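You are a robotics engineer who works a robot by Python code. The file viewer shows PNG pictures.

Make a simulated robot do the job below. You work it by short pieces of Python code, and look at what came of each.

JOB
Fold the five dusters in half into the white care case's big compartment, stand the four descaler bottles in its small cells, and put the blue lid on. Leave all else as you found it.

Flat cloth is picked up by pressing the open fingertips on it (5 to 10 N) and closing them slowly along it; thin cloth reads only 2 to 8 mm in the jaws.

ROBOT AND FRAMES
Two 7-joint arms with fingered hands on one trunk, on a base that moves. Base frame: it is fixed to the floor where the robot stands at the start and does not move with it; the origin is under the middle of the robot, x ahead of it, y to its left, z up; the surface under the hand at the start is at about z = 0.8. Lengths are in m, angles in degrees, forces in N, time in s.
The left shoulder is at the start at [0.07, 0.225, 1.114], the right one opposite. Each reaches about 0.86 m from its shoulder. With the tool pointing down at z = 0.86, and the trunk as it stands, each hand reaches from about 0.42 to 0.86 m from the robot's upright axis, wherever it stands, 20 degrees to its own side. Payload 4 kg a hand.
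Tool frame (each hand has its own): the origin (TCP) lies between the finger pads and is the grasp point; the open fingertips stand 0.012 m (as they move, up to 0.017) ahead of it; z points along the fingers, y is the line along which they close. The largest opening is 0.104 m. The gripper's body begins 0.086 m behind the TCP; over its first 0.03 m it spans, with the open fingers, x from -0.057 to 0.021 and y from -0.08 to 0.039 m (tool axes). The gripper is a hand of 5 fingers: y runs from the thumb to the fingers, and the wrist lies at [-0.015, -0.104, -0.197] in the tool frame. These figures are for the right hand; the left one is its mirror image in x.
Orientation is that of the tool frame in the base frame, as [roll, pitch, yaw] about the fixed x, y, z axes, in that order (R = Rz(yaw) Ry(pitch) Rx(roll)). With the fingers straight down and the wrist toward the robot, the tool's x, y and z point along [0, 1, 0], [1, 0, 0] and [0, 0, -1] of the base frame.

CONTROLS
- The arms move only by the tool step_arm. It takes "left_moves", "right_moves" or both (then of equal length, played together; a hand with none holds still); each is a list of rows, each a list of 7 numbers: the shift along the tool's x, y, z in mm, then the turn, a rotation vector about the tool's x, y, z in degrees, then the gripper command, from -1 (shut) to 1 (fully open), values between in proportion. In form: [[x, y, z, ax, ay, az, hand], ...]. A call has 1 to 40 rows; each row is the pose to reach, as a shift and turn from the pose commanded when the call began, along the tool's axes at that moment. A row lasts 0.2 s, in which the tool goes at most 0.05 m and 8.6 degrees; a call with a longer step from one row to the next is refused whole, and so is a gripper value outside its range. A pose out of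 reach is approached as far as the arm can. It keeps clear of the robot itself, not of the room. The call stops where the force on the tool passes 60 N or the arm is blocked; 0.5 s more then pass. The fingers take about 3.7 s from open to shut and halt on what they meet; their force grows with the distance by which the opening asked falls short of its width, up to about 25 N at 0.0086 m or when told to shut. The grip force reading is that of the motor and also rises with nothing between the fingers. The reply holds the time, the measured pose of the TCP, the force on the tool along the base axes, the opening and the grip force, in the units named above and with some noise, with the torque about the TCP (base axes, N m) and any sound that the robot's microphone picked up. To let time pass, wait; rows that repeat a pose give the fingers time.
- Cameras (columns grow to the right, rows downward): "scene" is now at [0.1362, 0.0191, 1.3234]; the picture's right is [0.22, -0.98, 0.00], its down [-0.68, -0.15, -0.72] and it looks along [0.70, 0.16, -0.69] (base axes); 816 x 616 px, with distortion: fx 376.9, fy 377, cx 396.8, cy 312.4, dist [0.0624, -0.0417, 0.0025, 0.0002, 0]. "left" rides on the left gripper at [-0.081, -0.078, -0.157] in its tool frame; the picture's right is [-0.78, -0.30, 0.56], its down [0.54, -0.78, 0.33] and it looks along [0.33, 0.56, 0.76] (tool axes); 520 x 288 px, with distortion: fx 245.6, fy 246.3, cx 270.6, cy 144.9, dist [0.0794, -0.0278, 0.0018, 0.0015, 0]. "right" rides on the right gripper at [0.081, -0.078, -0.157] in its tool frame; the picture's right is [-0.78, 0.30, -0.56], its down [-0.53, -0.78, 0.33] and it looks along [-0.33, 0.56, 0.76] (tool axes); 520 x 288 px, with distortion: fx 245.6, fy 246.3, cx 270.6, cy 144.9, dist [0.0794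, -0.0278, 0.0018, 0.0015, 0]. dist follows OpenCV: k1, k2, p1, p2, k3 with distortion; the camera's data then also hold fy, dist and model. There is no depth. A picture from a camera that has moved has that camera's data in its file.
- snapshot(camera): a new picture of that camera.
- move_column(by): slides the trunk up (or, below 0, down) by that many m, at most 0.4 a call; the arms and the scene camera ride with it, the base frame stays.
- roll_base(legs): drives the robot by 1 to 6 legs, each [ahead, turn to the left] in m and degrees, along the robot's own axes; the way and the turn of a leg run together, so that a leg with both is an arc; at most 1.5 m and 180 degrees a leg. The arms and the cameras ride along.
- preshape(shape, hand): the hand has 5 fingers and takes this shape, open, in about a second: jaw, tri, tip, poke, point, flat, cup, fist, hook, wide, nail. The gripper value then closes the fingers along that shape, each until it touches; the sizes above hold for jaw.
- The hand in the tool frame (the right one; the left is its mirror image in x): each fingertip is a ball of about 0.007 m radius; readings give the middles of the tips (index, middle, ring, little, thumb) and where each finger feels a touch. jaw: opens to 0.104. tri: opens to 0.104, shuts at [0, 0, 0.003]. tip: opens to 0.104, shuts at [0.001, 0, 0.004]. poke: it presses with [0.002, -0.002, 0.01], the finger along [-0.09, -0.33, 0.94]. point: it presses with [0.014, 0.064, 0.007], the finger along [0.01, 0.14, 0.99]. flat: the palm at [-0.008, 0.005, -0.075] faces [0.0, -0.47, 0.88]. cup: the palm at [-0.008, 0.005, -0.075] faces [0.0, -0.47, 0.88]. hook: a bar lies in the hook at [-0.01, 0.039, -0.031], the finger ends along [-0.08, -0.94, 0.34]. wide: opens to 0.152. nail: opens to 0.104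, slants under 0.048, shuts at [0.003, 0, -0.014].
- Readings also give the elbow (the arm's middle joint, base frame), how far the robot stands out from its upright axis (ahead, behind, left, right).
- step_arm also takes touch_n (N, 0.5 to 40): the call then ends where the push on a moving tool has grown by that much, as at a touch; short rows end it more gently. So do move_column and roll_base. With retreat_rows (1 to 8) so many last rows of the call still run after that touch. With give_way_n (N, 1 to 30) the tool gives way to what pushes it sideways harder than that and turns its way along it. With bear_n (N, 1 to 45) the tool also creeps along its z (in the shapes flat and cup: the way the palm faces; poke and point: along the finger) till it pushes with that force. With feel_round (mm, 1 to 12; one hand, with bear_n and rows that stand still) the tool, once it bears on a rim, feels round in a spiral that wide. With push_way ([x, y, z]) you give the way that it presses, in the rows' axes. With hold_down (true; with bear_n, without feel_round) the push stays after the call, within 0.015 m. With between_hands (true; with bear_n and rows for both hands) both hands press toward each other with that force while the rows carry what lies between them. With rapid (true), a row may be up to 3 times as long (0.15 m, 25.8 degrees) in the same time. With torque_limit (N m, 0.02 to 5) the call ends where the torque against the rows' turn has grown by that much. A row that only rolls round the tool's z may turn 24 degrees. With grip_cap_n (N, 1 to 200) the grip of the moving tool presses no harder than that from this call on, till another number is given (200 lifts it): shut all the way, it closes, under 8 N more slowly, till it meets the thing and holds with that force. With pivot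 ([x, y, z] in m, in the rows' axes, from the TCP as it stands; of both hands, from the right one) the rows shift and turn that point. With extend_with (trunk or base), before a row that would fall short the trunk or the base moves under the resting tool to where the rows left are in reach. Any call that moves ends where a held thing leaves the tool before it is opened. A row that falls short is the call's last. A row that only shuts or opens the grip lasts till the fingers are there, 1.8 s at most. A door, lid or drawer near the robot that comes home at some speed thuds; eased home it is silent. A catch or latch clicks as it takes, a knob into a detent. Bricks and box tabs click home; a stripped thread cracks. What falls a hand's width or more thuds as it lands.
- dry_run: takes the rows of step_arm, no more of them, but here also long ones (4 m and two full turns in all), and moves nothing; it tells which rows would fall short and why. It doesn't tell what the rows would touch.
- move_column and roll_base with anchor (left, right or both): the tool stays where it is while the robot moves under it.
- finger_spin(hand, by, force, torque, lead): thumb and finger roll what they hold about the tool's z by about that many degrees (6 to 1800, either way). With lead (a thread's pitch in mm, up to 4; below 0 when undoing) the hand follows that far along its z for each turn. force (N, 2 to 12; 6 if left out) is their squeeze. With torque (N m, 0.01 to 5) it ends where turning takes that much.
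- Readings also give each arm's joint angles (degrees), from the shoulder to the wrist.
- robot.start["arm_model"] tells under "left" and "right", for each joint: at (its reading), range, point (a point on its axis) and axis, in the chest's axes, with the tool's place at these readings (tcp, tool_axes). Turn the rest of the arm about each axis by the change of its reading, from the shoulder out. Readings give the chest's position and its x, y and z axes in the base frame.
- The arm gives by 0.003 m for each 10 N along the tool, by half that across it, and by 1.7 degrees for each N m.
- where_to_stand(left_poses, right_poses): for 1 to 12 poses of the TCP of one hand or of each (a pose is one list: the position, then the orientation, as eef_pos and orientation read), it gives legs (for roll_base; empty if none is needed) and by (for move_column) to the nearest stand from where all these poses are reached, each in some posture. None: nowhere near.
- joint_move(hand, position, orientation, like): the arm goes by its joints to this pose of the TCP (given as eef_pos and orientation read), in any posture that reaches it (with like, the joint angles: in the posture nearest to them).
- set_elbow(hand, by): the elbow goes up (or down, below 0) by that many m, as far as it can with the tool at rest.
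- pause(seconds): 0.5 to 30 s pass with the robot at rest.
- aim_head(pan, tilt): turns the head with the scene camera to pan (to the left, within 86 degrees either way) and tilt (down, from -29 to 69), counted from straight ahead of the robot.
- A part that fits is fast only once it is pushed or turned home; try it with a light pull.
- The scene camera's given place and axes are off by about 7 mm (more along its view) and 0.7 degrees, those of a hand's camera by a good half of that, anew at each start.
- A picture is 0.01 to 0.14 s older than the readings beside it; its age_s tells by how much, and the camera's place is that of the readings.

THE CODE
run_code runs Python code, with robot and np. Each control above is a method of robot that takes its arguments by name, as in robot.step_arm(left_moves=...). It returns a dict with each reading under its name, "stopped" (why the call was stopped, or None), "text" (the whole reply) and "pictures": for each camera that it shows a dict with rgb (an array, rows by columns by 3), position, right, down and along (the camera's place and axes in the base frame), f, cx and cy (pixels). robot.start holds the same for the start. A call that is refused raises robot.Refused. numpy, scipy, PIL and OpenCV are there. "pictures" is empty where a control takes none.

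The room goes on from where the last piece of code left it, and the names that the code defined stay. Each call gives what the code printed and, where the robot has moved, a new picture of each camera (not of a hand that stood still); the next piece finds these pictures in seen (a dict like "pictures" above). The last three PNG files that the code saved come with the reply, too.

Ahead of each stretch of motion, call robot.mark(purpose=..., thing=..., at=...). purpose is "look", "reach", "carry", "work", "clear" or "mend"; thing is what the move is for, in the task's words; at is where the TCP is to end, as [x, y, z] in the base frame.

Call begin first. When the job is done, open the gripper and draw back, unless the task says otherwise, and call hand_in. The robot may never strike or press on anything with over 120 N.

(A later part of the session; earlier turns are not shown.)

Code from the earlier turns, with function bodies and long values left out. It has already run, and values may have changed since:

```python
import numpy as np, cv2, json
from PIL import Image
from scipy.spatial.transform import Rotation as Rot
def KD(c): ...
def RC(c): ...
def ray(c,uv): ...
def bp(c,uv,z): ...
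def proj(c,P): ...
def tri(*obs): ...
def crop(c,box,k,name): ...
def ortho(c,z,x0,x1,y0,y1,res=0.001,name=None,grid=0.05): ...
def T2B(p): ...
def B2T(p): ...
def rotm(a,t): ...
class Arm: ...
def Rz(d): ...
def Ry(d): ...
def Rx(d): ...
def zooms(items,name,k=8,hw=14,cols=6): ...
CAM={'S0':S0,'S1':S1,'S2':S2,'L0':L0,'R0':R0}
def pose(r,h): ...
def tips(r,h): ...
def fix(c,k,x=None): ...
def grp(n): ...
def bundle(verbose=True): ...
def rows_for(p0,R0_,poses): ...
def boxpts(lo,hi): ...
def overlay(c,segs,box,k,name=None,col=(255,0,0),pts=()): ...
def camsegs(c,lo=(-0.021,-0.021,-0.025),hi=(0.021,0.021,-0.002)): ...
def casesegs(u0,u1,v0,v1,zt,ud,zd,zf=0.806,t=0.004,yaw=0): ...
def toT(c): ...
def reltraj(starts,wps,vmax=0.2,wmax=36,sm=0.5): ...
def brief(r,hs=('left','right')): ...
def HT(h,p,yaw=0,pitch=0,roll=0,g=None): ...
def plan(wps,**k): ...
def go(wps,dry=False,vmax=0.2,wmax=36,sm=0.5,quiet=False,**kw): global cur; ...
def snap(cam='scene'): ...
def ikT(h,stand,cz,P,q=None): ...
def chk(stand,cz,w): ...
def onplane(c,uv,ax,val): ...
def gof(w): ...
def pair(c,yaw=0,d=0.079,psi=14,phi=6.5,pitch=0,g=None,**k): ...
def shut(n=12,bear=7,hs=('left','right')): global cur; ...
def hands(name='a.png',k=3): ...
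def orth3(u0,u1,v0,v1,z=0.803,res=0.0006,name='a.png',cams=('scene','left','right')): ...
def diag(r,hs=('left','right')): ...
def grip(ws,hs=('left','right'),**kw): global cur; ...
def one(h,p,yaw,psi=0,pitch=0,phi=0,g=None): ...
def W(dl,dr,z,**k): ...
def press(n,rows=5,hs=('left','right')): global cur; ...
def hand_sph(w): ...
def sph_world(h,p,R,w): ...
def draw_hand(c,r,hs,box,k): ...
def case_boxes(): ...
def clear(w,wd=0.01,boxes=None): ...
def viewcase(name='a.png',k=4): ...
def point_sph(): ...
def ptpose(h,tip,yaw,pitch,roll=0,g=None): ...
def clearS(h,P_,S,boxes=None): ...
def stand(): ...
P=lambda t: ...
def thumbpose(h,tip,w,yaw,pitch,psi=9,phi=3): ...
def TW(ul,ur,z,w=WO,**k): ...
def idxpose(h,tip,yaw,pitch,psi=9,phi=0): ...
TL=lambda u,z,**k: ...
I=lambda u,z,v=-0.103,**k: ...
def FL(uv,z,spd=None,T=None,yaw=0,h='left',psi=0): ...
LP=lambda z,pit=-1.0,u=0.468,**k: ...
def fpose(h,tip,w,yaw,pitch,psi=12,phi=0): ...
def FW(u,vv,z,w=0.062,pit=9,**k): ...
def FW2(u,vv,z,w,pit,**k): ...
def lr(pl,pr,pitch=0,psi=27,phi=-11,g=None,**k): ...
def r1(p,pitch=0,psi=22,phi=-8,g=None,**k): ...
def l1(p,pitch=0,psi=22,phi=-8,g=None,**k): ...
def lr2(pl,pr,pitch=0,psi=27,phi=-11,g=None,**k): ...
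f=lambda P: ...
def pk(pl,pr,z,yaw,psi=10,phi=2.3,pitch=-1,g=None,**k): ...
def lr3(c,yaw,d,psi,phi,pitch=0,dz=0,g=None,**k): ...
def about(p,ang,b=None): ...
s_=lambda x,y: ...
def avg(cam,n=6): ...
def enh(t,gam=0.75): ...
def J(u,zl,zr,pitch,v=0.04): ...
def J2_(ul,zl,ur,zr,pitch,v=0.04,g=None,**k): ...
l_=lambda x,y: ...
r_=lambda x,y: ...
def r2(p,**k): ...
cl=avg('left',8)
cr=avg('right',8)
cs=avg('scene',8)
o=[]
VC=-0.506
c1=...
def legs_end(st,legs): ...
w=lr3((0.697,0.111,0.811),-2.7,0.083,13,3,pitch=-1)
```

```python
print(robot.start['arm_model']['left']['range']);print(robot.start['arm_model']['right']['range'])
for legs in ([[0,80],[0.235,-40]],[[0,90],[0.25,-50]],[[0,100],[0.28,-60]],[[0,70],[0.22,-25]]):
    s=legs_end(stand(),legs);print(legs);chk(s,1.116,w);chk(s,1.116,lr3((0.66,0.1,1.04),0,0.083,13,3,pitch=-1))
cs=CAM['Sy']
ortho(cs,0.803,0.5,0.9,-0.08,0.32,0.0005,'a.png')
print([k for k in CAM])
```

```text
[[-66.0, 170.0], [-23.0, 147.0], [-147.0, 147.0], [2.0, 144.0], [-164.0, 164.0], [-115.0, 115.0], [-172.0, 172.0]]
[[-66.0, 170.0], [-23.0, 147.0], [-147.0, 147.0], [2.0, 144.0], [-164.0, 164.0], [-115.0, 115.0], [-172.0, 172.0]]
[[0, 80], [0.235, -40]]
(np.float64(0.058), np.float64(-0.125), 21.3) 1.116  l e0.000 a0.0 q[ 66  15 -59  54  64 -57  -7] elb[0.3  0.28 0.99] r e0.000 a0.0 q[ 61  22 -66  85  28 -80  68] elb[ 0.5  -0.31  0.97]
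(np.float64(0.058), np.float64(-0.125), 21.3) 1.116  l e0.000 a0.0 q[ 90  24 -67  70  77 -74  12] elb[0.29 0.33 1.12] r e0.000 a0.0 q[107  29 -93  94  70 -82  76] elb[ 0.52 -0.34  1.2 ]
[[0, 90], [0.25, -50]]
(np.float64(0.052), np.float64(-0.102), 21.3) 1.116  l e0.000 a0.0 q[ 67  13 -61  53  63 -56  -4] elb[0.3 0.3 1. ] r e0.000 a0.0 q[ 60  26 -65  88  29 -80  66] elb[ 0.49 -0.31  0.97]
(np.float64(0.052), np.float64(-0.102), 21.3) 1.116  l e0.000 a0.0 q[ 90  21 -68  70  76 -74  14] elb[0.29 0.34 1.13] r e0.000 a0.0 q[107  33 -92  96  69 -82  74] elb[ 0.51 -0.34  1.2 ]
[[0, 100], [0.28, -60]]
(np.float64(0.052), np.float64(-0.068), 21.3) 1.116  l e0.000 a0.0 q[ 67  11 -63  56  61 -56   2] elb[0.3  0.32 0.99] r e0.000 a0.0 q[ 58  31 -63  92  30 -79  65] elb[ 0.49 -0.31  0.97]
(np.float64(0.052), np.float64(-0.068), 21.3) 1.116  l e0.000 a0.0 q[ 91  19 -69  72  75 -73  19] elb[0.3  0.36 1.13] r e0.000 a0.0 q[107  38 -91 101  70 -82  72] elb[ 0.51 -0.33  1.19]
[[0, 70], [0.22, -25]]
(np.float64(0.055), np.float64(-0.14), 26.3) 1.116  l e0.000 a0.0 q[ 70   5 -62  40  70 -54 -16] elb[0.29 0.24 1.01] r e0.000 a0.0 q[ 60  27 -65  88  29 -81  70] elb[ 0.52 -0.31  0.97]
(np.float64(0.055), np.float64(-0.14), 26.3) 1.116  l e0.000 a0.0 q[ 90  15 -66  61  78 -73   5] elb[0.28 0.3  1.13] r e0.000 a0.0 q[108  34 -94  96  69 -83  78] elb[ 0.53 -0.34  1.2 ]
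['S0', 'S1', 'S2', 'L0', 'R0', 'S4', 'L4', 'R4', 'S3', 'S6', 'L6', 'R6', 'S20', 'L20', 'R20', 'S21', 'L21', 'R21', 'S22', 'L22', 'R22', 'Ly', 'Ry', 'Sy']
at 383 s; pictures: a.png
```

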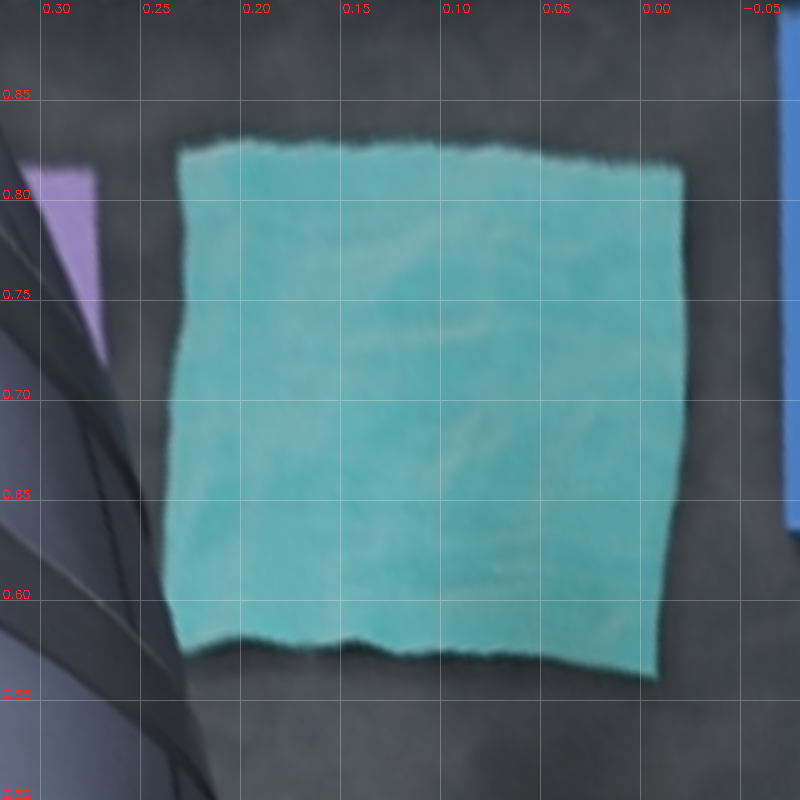

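```python
robot.mark(purpose='reach',thing='teal duster',at=list(T2B([0.70,0.108,0.822])))
LEGS_T=[[0,80],[0.232,-41]]
cur=robot.roll_base(legs=LEGS_T);brief(cur)
w=lr3((0.70,0.108,0.90),-2.7,0.083,13,3,pitch=-1,g=1)
tr=go([w],dry=True)
print(min(clear({h:tr[h][i][:2] for h in tr},0.1)['hands'] for i in range(len(tr['left']))))
```

```text
t 389.4 stopped None base [ 0.061 -0.132] 18.2 chest 1.1157
  left [0.5763 0.0741 1.0002] rpy(T) [-8.2 -0.2 18.8] F [ 1.2  0.3 -0.5] w 0.0488 gf 0.1 q [99.5, 30.1, -87.6, 107.1, 64.8, -80.0, 82.7] elb [0.29 0.34 1.16]
  right [ 0.6763 -0.0743  0.9985] rpy(T) [-2.5  3.2 50.8] F [ 1.1 -1.5  0.7] w 0.0496 gf 0.1 q [88.9, 40.2, -73.3, 94.3, 76.2, -75.1, 20.5] elb [ 0.51 -0.43  1.12]
9 rows; every row is in reach
left fingertips at the last pose, as now bent (base frame): [[0.629, 0.416, 0.897], [0.628, 0.433, 0.896], [0.627, 0.45, 0.899], [0.627, 0.466, 0.911], [0.565, 0.417, 0.896]]
right fingertips at the last pose, as now bent (base frame): [[0.67, 0.283, 0.897], [0.679, 0.269, 0.896], [0.688, 0.254, 0.899], [0.697, 0.241, 0.91], [0.617, 0.245, 0.896]]
12
at 389 s; pictures: scene, right, left
```

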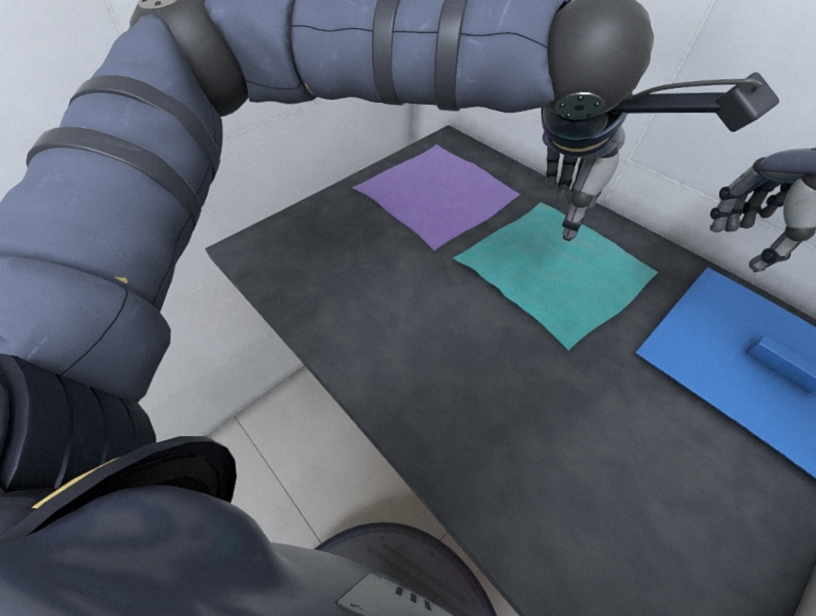

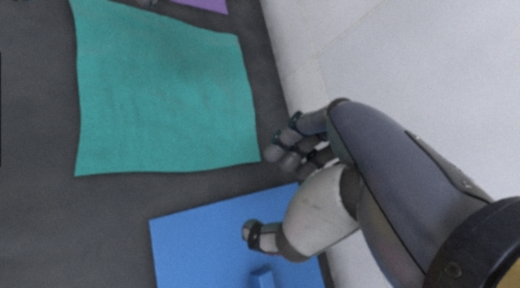

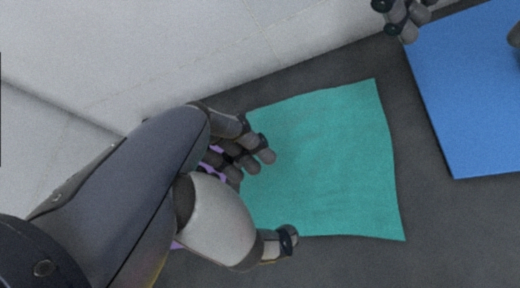

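```python
for k,cam in (('St','scene'),('Lt','left'),('Rt','right')): CAM[k]=avg(cam,5)
o=[]
for k in('St','Lt','Rt'):
    ortho(CAM[k],0.803,0.53,0.87,-0.06,0.28,0.0006,'a.png');o.append(np.array(Image.open('a.png')))
Image.fromarray(np.hstack(o)).save('a.png')
def extent(c,col,u0,u1,v0,v1,z=0.803,res=0.0005):
    im=ortho(c,z,u0,u1,v0,v1,res).astype(float)
    r,g,b=im[...,0],im[...,1],im[...,2]
    m=(g-r>25)&(g>b-5) if col=='teal' else (r-g>12)&(b-g>20)
    m=cv2.morphologyEx(m.astype(np.uint8),cv2.MORPH_OPEN,np.ones((5,5),np.uint8))
    n,lab,st,_=cv2.connectedComponentsWithStats(m);m=lab==(1+np.argmax(st[1:,4]))
    return m,u1-np.arange(m.shape[0])*res,v1-np.arange(m.shape[1])*res
for k in('St','Lt','Rt'):
    m,us,vs=extent(CAM[k],'teal',0.53,0.87,-0.06,0.28)
    s=''
    for v in (0.22,0.19,0.11,0.025,0.0):
        col=m[:,np.argmin(abs(vs-v))];uu=us[col]
        if len(uu): s+=' v%.3f: %.3f-%.3f mid %.4f |'%(v,uu.min(),uu.max(),(uu.min()+uu.max())/2)
    print(k,s);s=''
    for u in (0.6,0.65,0.70,0.75,0.8):
        row=m[np.argmin(abs(us-u))];vv=vs[row]
        if len(vv): s+=' u%.3f: %.3f..%.3f mid %.4f |'%(u,vv.min(),vv.max(),(vv.min()+vv.max())/2)
    print(k,s)
```

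```text
St  v0.220: 0.572-0.814 mid 0.6930 | v0.190: 0.577-0.818 mid 0.6970 | v0.110: 0.576-0.738 mid 0.6570 | v0.025: 0.564-0.718 mid 0.6410 | v0.000: 0.561-0.744 mid 0.6522 |
St  u0.600: -0.011..0.237 mid 0.1128 | u0.650: -0.013..0.236 mid 0.1113 | u0.700: -0.022..0.234 mid 0.1058 | u0.750: 0.042..0.227 mid 0.1343 | u0.800: 0.164..0.229 mid 0.1963 |
Lt  v0.220: 0.621-0.825 mid 0.7228 | v0.190: 0.583-0.827 mid 0.7050 | v0.110: 0.570-0.829 mid 0.6992 | v0.025: 0.564-0.818 mid 0.6907 | v0.000: 0.559-0.816 mid 0.6875 |
Lt  u0.600: -0.010..0.210 mid 0.0995 | u0.650: -0.017..0.239 mid 0.1108 | u0.700: -0.023..0.197 mid 0.0868 | u0.750: -0.022..0.186 mid 0.0818 | u0.800: -0.022..0.227 mid 0.1023 |
Rt  v0.220: 0.574-0.821 mid 0.6975 | v0.190: 0.576-0.824 mid 0.6995 | v0.110: 0.571-0.826 mid 0.6985 | v0.025: 0.566-0.816 mid 0.6905 | v0.000: 0.560-0.814 mid 0.6872 |
Rt  u0.600: -0.012..0.229 mid 0.1085 | u0.650: -0.019..0.233 mid 0.1068 | u0.700: -0.025..0.231 mid 0.1030 | u0.750: -0.024..0.225 mid 0.1000 | u0.800: -0.023..0.227 mid 0.1018 |
at 389 s; pictures: a.png
```

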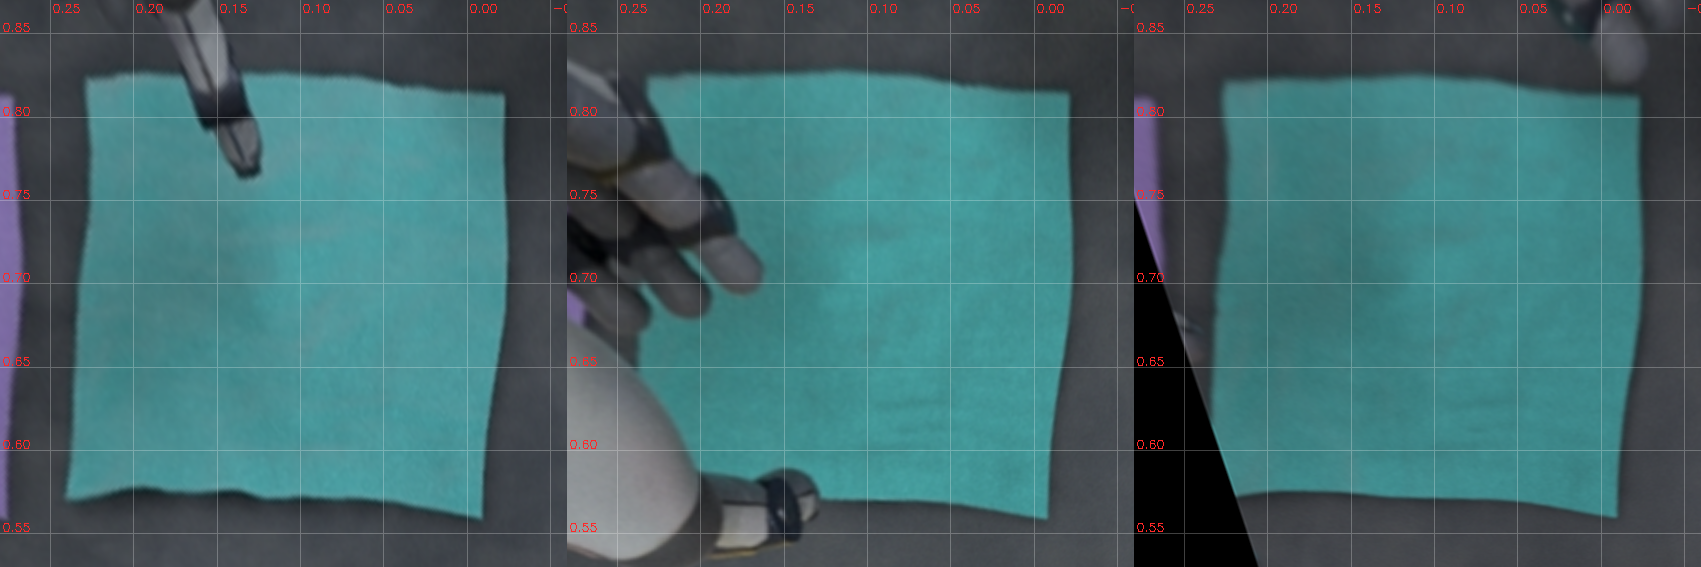

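```python
def wt(z,**k): return lr3((0.7005,0.1055,z),-3.2,0.083,13,3,pitch=-1,g=1,**k)
go([wt(0.87),wt(0.822,v=0.1)])
robot.mark(purpose='work',thing='teal duster',at=list(T2B([0.7005,0.1055,0.811])))
go([wt(0.811,T=.3),wt(0.811,T=1.2)],sm=.2,bear_n=7.5,quiet=True);diag(cur)
grip([0.098,0.092,0.086,0.08,0.074],grip_cap_n=200)
hands('a.png',2)
```

```text
t 392.1 stopped None base [ 0.061 -0.132] 18.2 chest 1.1158
  left [0.7059 0.1879 0.822 ] rpy(T) [ -2.9  -1.  -16.3] F [-0.2 -0.3 -0.3] w 0.0964 gf 0.1 q [78.4, 24.4, -86.5, 59.2, 84.5, -45.4, 0.0] elb [0.31 0.31 1.05]
  right [0.6964 0.0228 0.8215] rpy(T) [ 2.6 -0.8  9.7] F [-0.8 -0.8  0.6] w 0.0956 gf 0.1 q [73.9, 20.5, -83.7, 82.2, 39.3, -74.4, 76.1] elb [ 0.52 -0.32  1.03]
   left joints allow a turn about the tool's z of: [40.0, -100.0] | right joints allow a turn about the tool's z of: [80.0, -120.0]
   left z 0.8104 w 0.0928 gf 0.1 Ftool [ 0.   0.6 -7.7] Mtool [ 0.1  -0.04  0.09] tip z [0.8087 0.8076 0.8106 0.8292 0.8069] y [ 0.0576  0.0597  0.0592  0.0567 -0.0596] None
   right z 0.8107 w 0.0932 gf 0.1 Ftool [-3.3 -1.8 -7.4] Mtool [-0.33  0.27 -0.06] tip z [0.8106 0.8076 0.8113 0.8292 0.8087] y [ 0.0577  0.0596  0.0603  0.0567 -0.0585] None
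401.7 None
   left z 0.8109 w 0.0368 gf 4.1 Ftool [-1.2  5.6 -5.8] Mtool [-0.3  -0.01  0.17] tip z [0.8092 0.8082 0.8107 0.8217 0.8101] y [ 0.0217  0.0306  0.0248  0.0261 -0.0117] None
   right z 0.8115 w 0.038 gf 3.2 Ftool [ 1.7  3.5 -5.3] Mtool [-0.52  0.06 -0.16] tip z [0.8098 0.8083 0.8116 0.8225 0.8101] y [ 0.0224  0.034   0.0239  0.0265 -0.0143] None
at 402 s; pictures: scene, right, left, a.png
```

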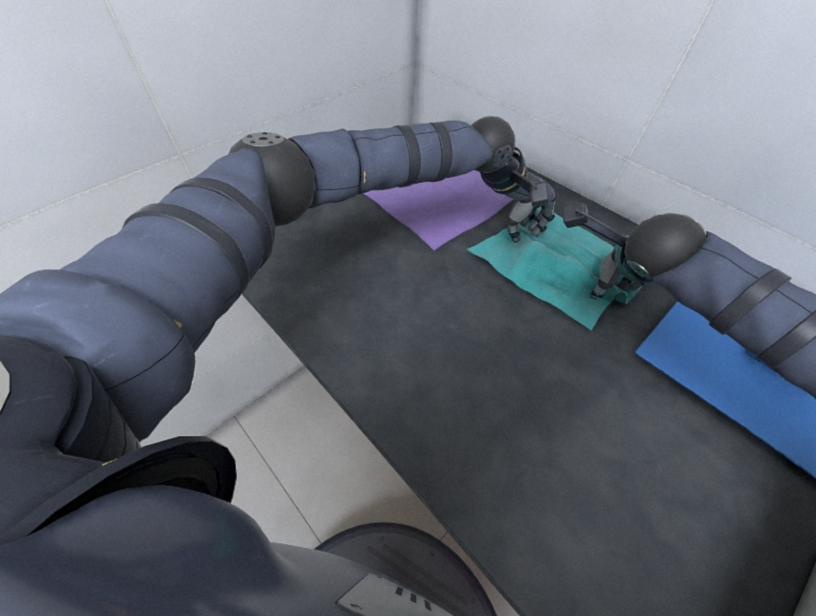

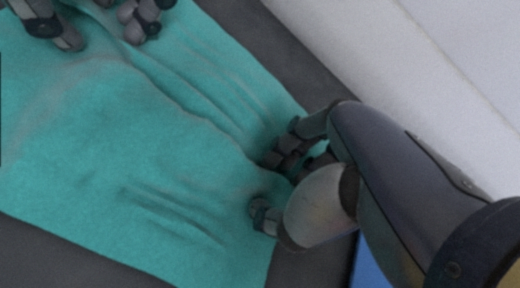

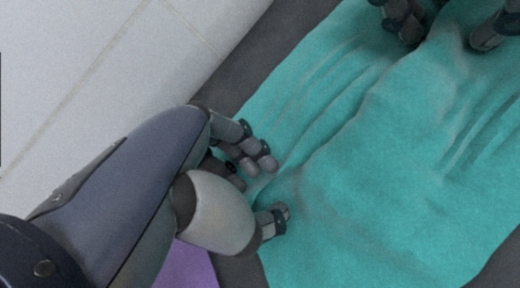

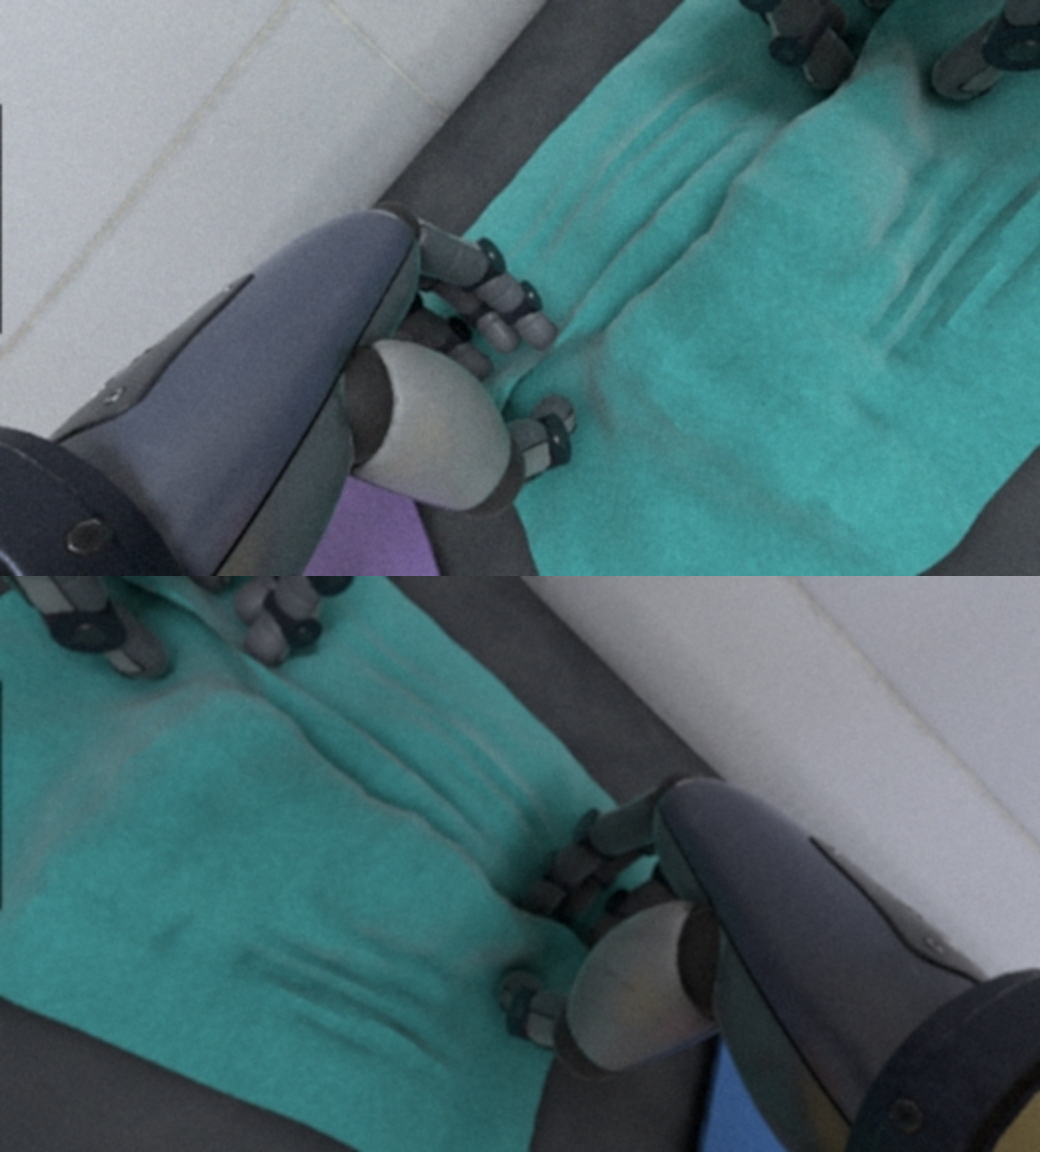

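```python
cl=avg('left',5);cr=avg('right',5);cs=avg('scene',5)
o=[]
for c in(cs,cl,cr):
    ortho(c,0.803,0.53,0.87,-0.06,0.28,0.0006,'a.png');o.append(np.array(Image.open('a.png')))
Image.fromarray(np.hstack(o)).save('a.png')
a=overlay(cl,[],(200,120,340,260),5);b=overlay(cr,[],(190,120,330,260),5)
c_=overlay(cl,[],(350,0,520,85),4.1176);d_=overlay(cr,[],(0,0,170,85),4.1176)
Image.fromarray(enh(np.vstack([np.hstack([a,b]),np.hstack([cv2.resize(d_,(700,350)),cv2.resize(c_,(700,350))])]))).save('b.png')
for h in('left','right'): print(np.round(B2T(tips(cur,h)),4))
```

```text
[[0.7271 0.1748 0.8092]
 [0.7402 0.1878 0.8082]
 [0.7396 0.2068 0.8107]
 [0.7447 0.2206 0.8217]
 [0.6964 0.1888 0.8101]]
[[ 0.7191  0.0337  0.8098]
 [ 0.7334  0.0203  0.8083]
 [ 0.7264  0.0014  0.8116]
 [ 0.7314 -0.0138  0.8225]
 [ 0.684   0.0218  0.8101]]
at 402 s; pictures: a.png, b.png
```

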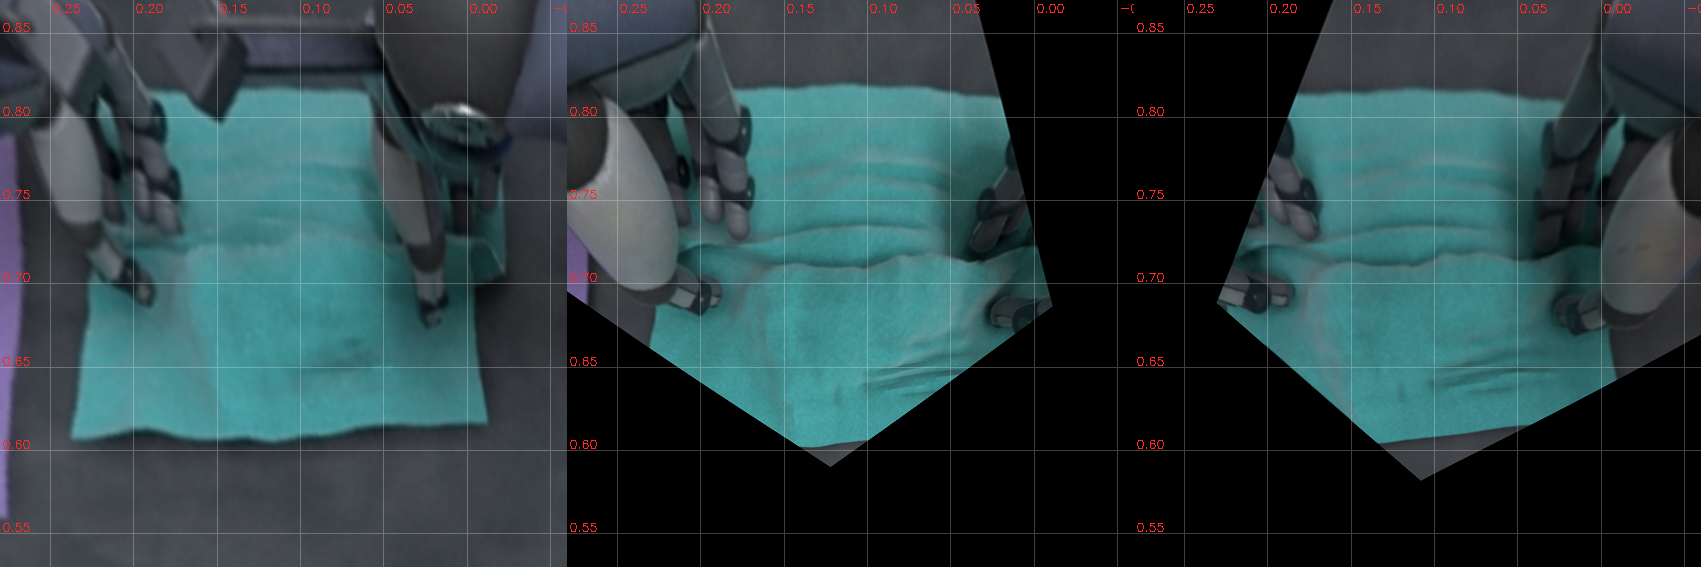

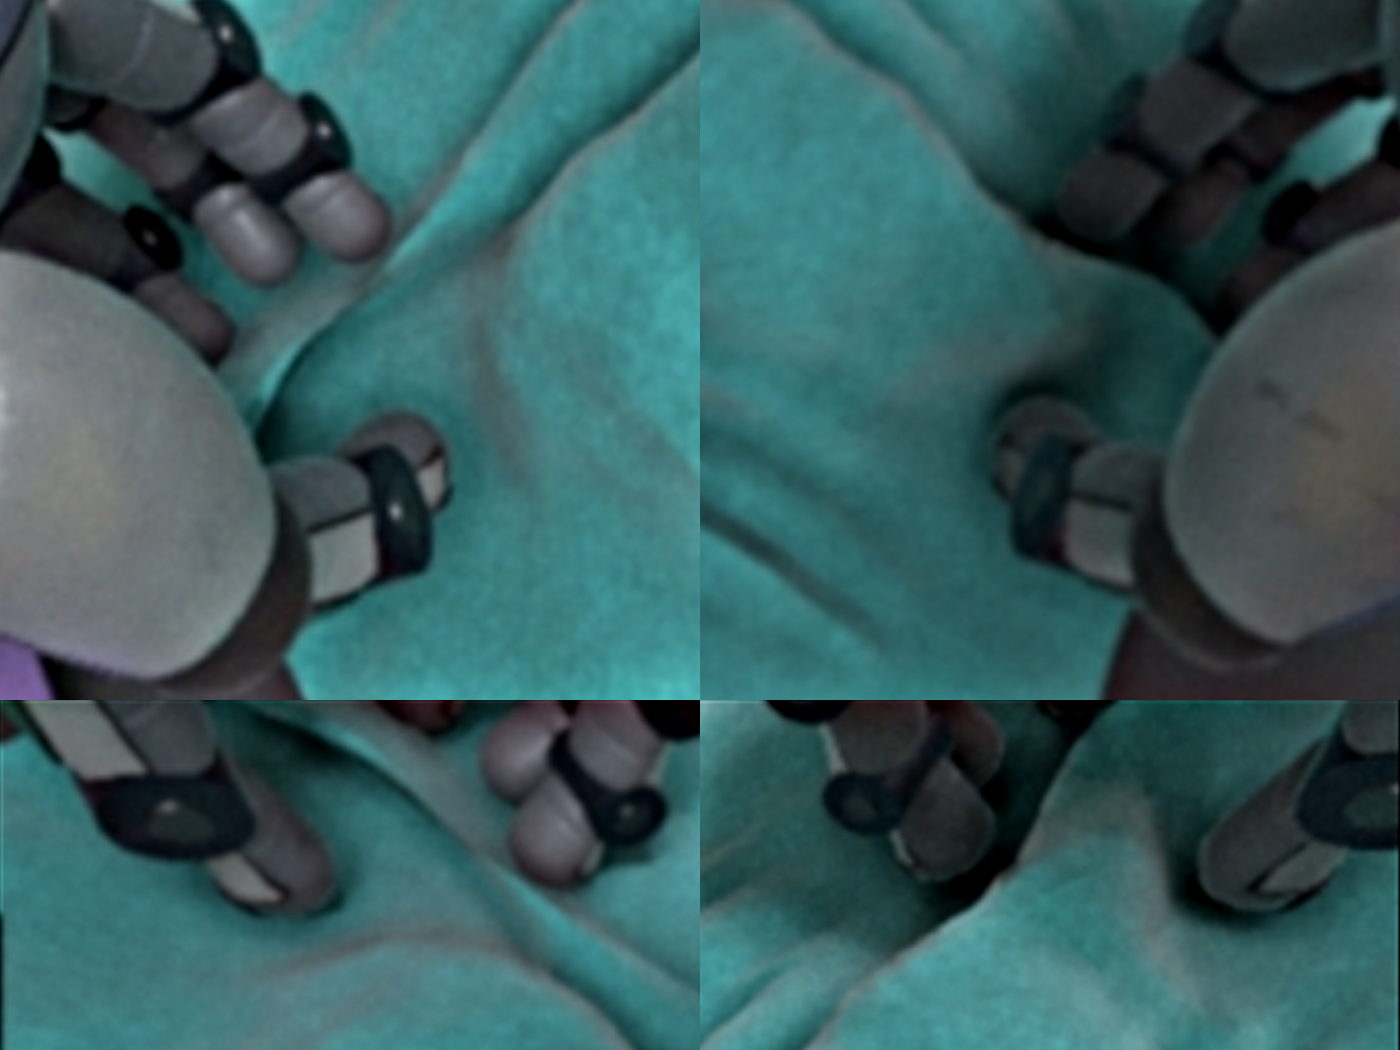

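```python
rows=[]
for z in (0.805,0.812,0.82):
    o=[]
    for c in(cs,cl,cr):
        ortho(c,z,0.67,0.76,0.12,0.25,0.00025,'a.png',grid=0.01);o.append(enh(np.array(Image.open('a.png'))))
    rows.append(np.hstack(o))
Image.fromarray(np.vstack(rows)).save('a.png')
Image.fromarray(enh(overlay(cs,[],(460,190,660,335),7))).save('b.png')
```

```text
at 402 s; pictures: a.png, b.png
```

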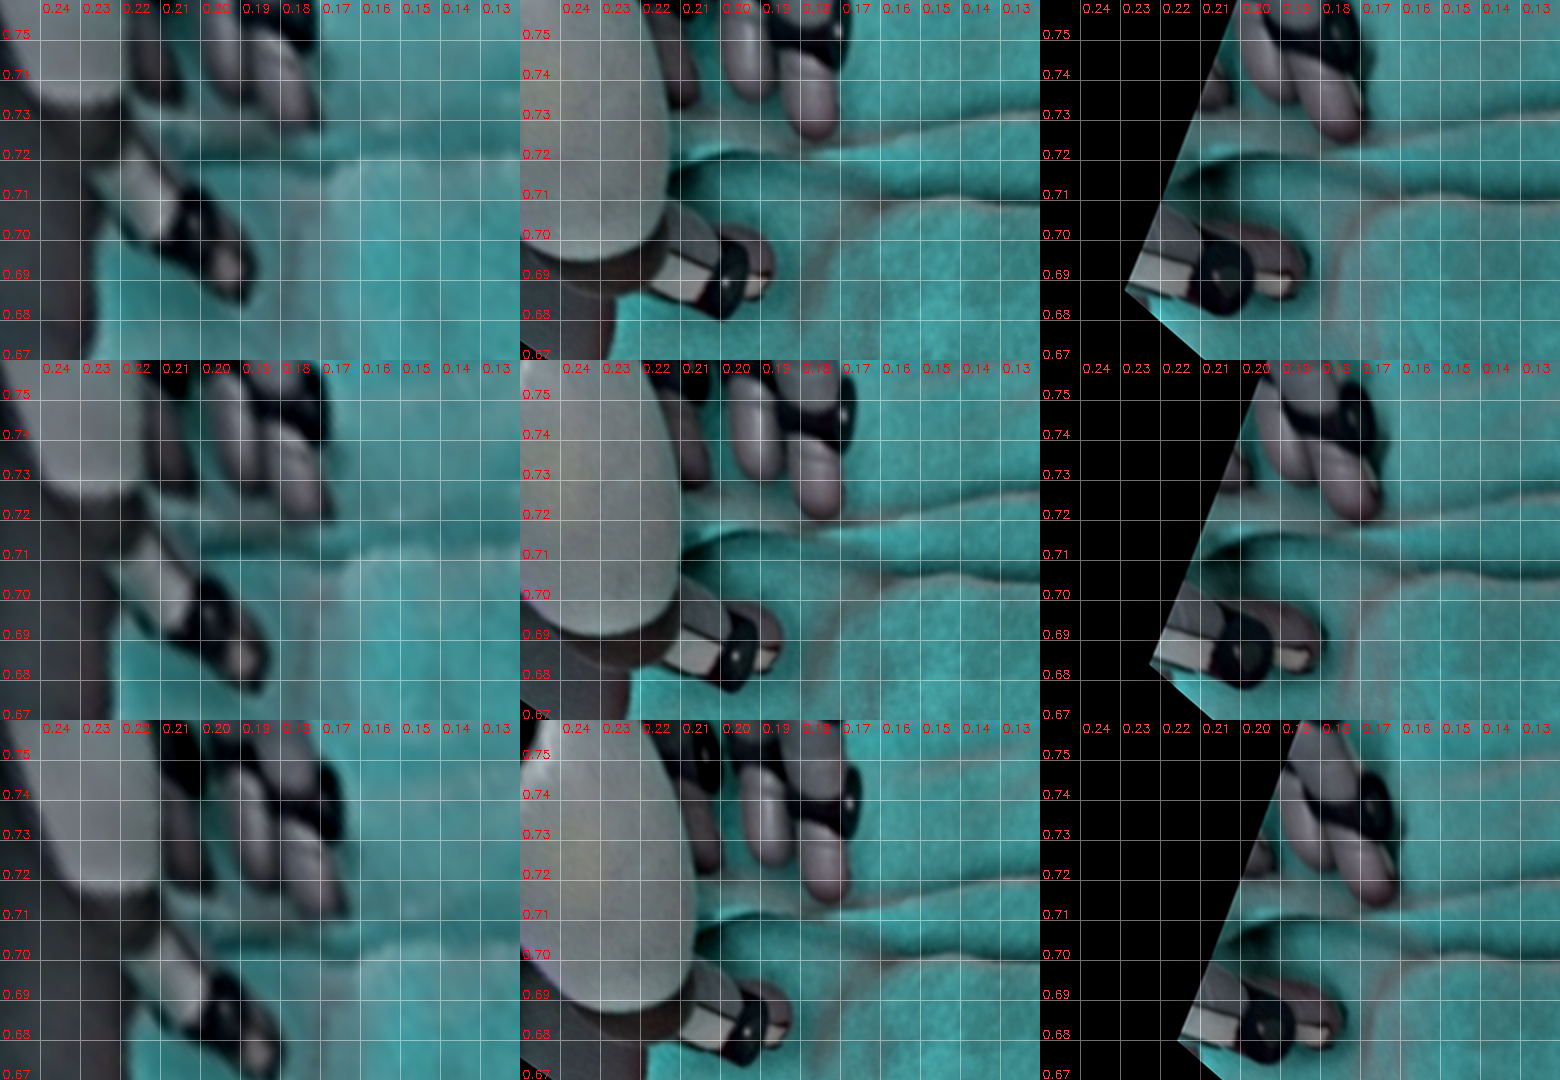

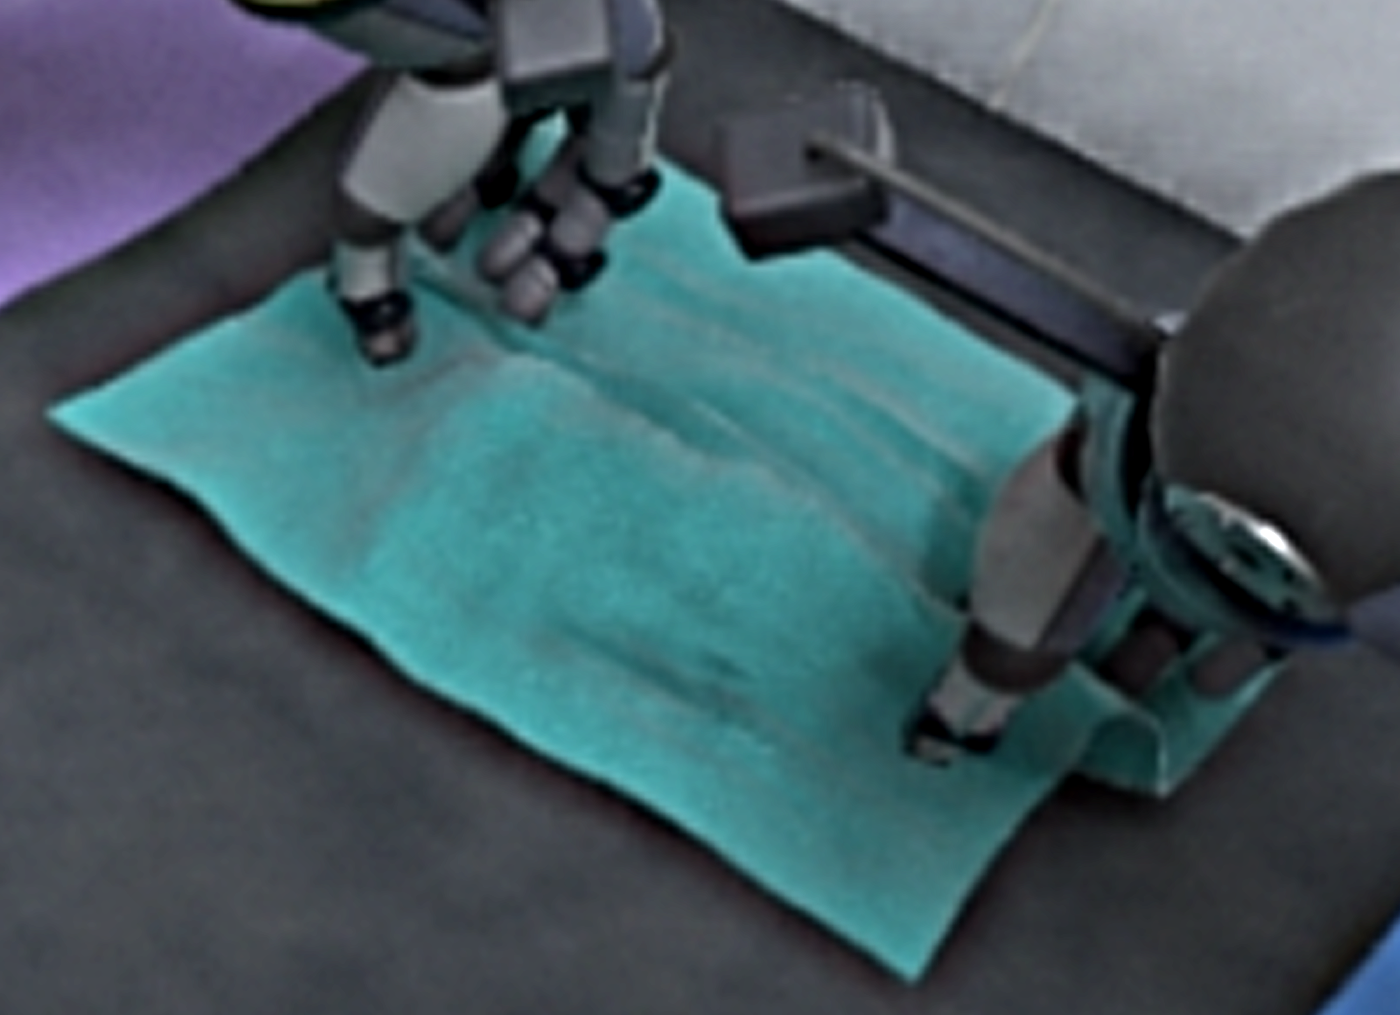

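```python
grip([0.04,0.03,0.02,0.01,0,0],hs=('right',),grip_cap_n=12)
for h in('left','right'): print(h,B2T(pose(cur,h)[0]))
w=dict(left=one('left',(0.705,0.1884,0.826),-3.2,psi=13,phi=3,pitch=-1,g=gof(0.06)),right=one('right',(0.696,0.0226,0.868),-3.2,psi=13,phi=3,pitch=-1,g=-1),T=1.2)
go([w],dry=True);print(clear(w,0.05)['hands'])
```

```text
404.3 None
   right z 0.8113 w 0.0284 gf 12.1 Ftool [ 1.6  4.5 -6.5] Mtool [-0.51  0.1  -0.31] tip z [0.8104 0.809  0.8105 0.8224 0.8118] y [ 0.0139  0.0311  0.02    0.0215 -0.0025] None
left [0.7075 0.1865 0.8118]
right [0.698  0.0232 0.8113]
9 rows; every row is in reach
left fingertips at the last pose, as now bent (base frame): [[0.62, 0.414, 0.816], [0.624, 0.432, 0.814], [0.613, 0.448, 0.818], [0.614, 0.463, 0.829], [0.577, 0.417, 0.817]]
right fingertips at the last pose, as now bent (base frame): [[0.654, 0.271, 0.861], [0.677, 0.265, 0.858], [0.675, 0.245, 0.861], [0.685, 0.232, 0.873], [0.641, 0.259, 0.864]]
28
at 405 s; pictures: scene, right
```

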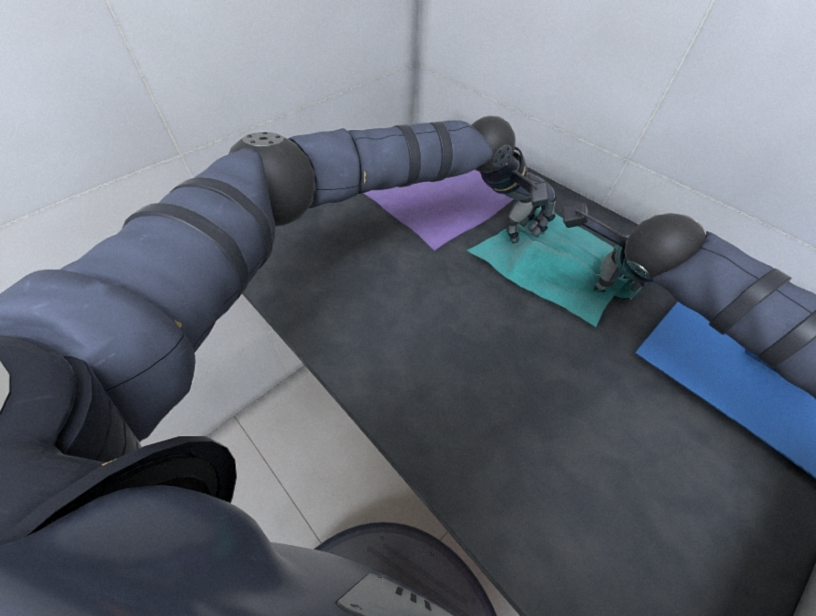

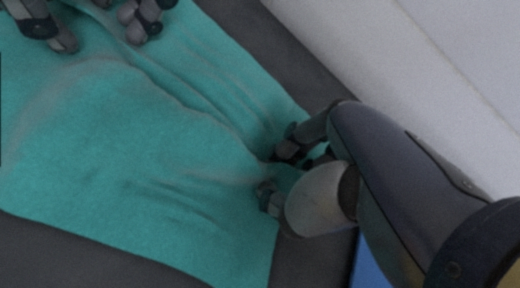

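```python
w0=dict(left=one('left',(0.7065,0.187,0.821),-3.2,psi=13,phi=3,pitch=-1,g=gof(0.06)),right=one('right',(0.697,0.023,0.8205),-3.2,psi=13,phi=3,pitch=-1,g=-1),T=1.0)
w=dict(left=one('left',(0.705,0.186,0.825),-3.2,psi=13,phi=3,pitch=-1,g=gof(0.06)),right=one('right',(0.696,0.0226,0.868),-3.2,psi=13,phi=3,pitch=-1,g=-1),T=1.2)
go([w0,w]);diag(cur)
hands('a.png',2)
Image.fromarray(enh(overlay(avg('scene',4),[],(460,180,660,335),7))).save('b.png')
```

```text
t 409.3 stopped None base [ 0.061 -0.132] 18.2 chest 1.1158
  left [0.7024 0.1877 0.8178] rpy(T) [ -3.   -0.4 -16. ] F [ 2.5 -0.6 -1.9] w 0.0592 gf 0.0 q [77.9, 24.6, -86.2, 59.6, 83.6, -45.9, 0.8] elb [0.31 0.31 1.05]
  right [0.6946 0.0228 0.8625] rpy(T) [ 2.5 -0.2  9.6] F [-0.3 -1.6 -1.9] w 0.0124 gf 12.2 q [76.6, 20.7, -80.5, 84.0, 42.3, -79.1, 73.8] elb [ 0.52 -0.32  1.05]
   left joints allow a turn about the tool's z of: [40.0, -100.0] | right joints allow a turn about the tool's z of: [90.0, -120.0]
   left z 0.8178 w 0.0592 gf 0.0 Ftool [0.2 2.6 1.9] Mtool [ 0.1  -0.16  0.06] tip z [0.8146 0.8135 0.8166 0.8271 0.8149] y [ 0.0371  0.0369  0.0377  0.0406 -0.0384] None
   right z 0.8625 w 0.0124 gf 12.2 Ftool [-1.6 -0.5  1.8] Mtool [-0.05  0.43 -0.01] tip z [0.8588 0.859  0.8617 0.8726 0.8628] y [ 0.0131  0.0165  0.0124  0.0127 -0.0011] None
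at 409 s; pictures: scene, right, left, a.png, b.png
```

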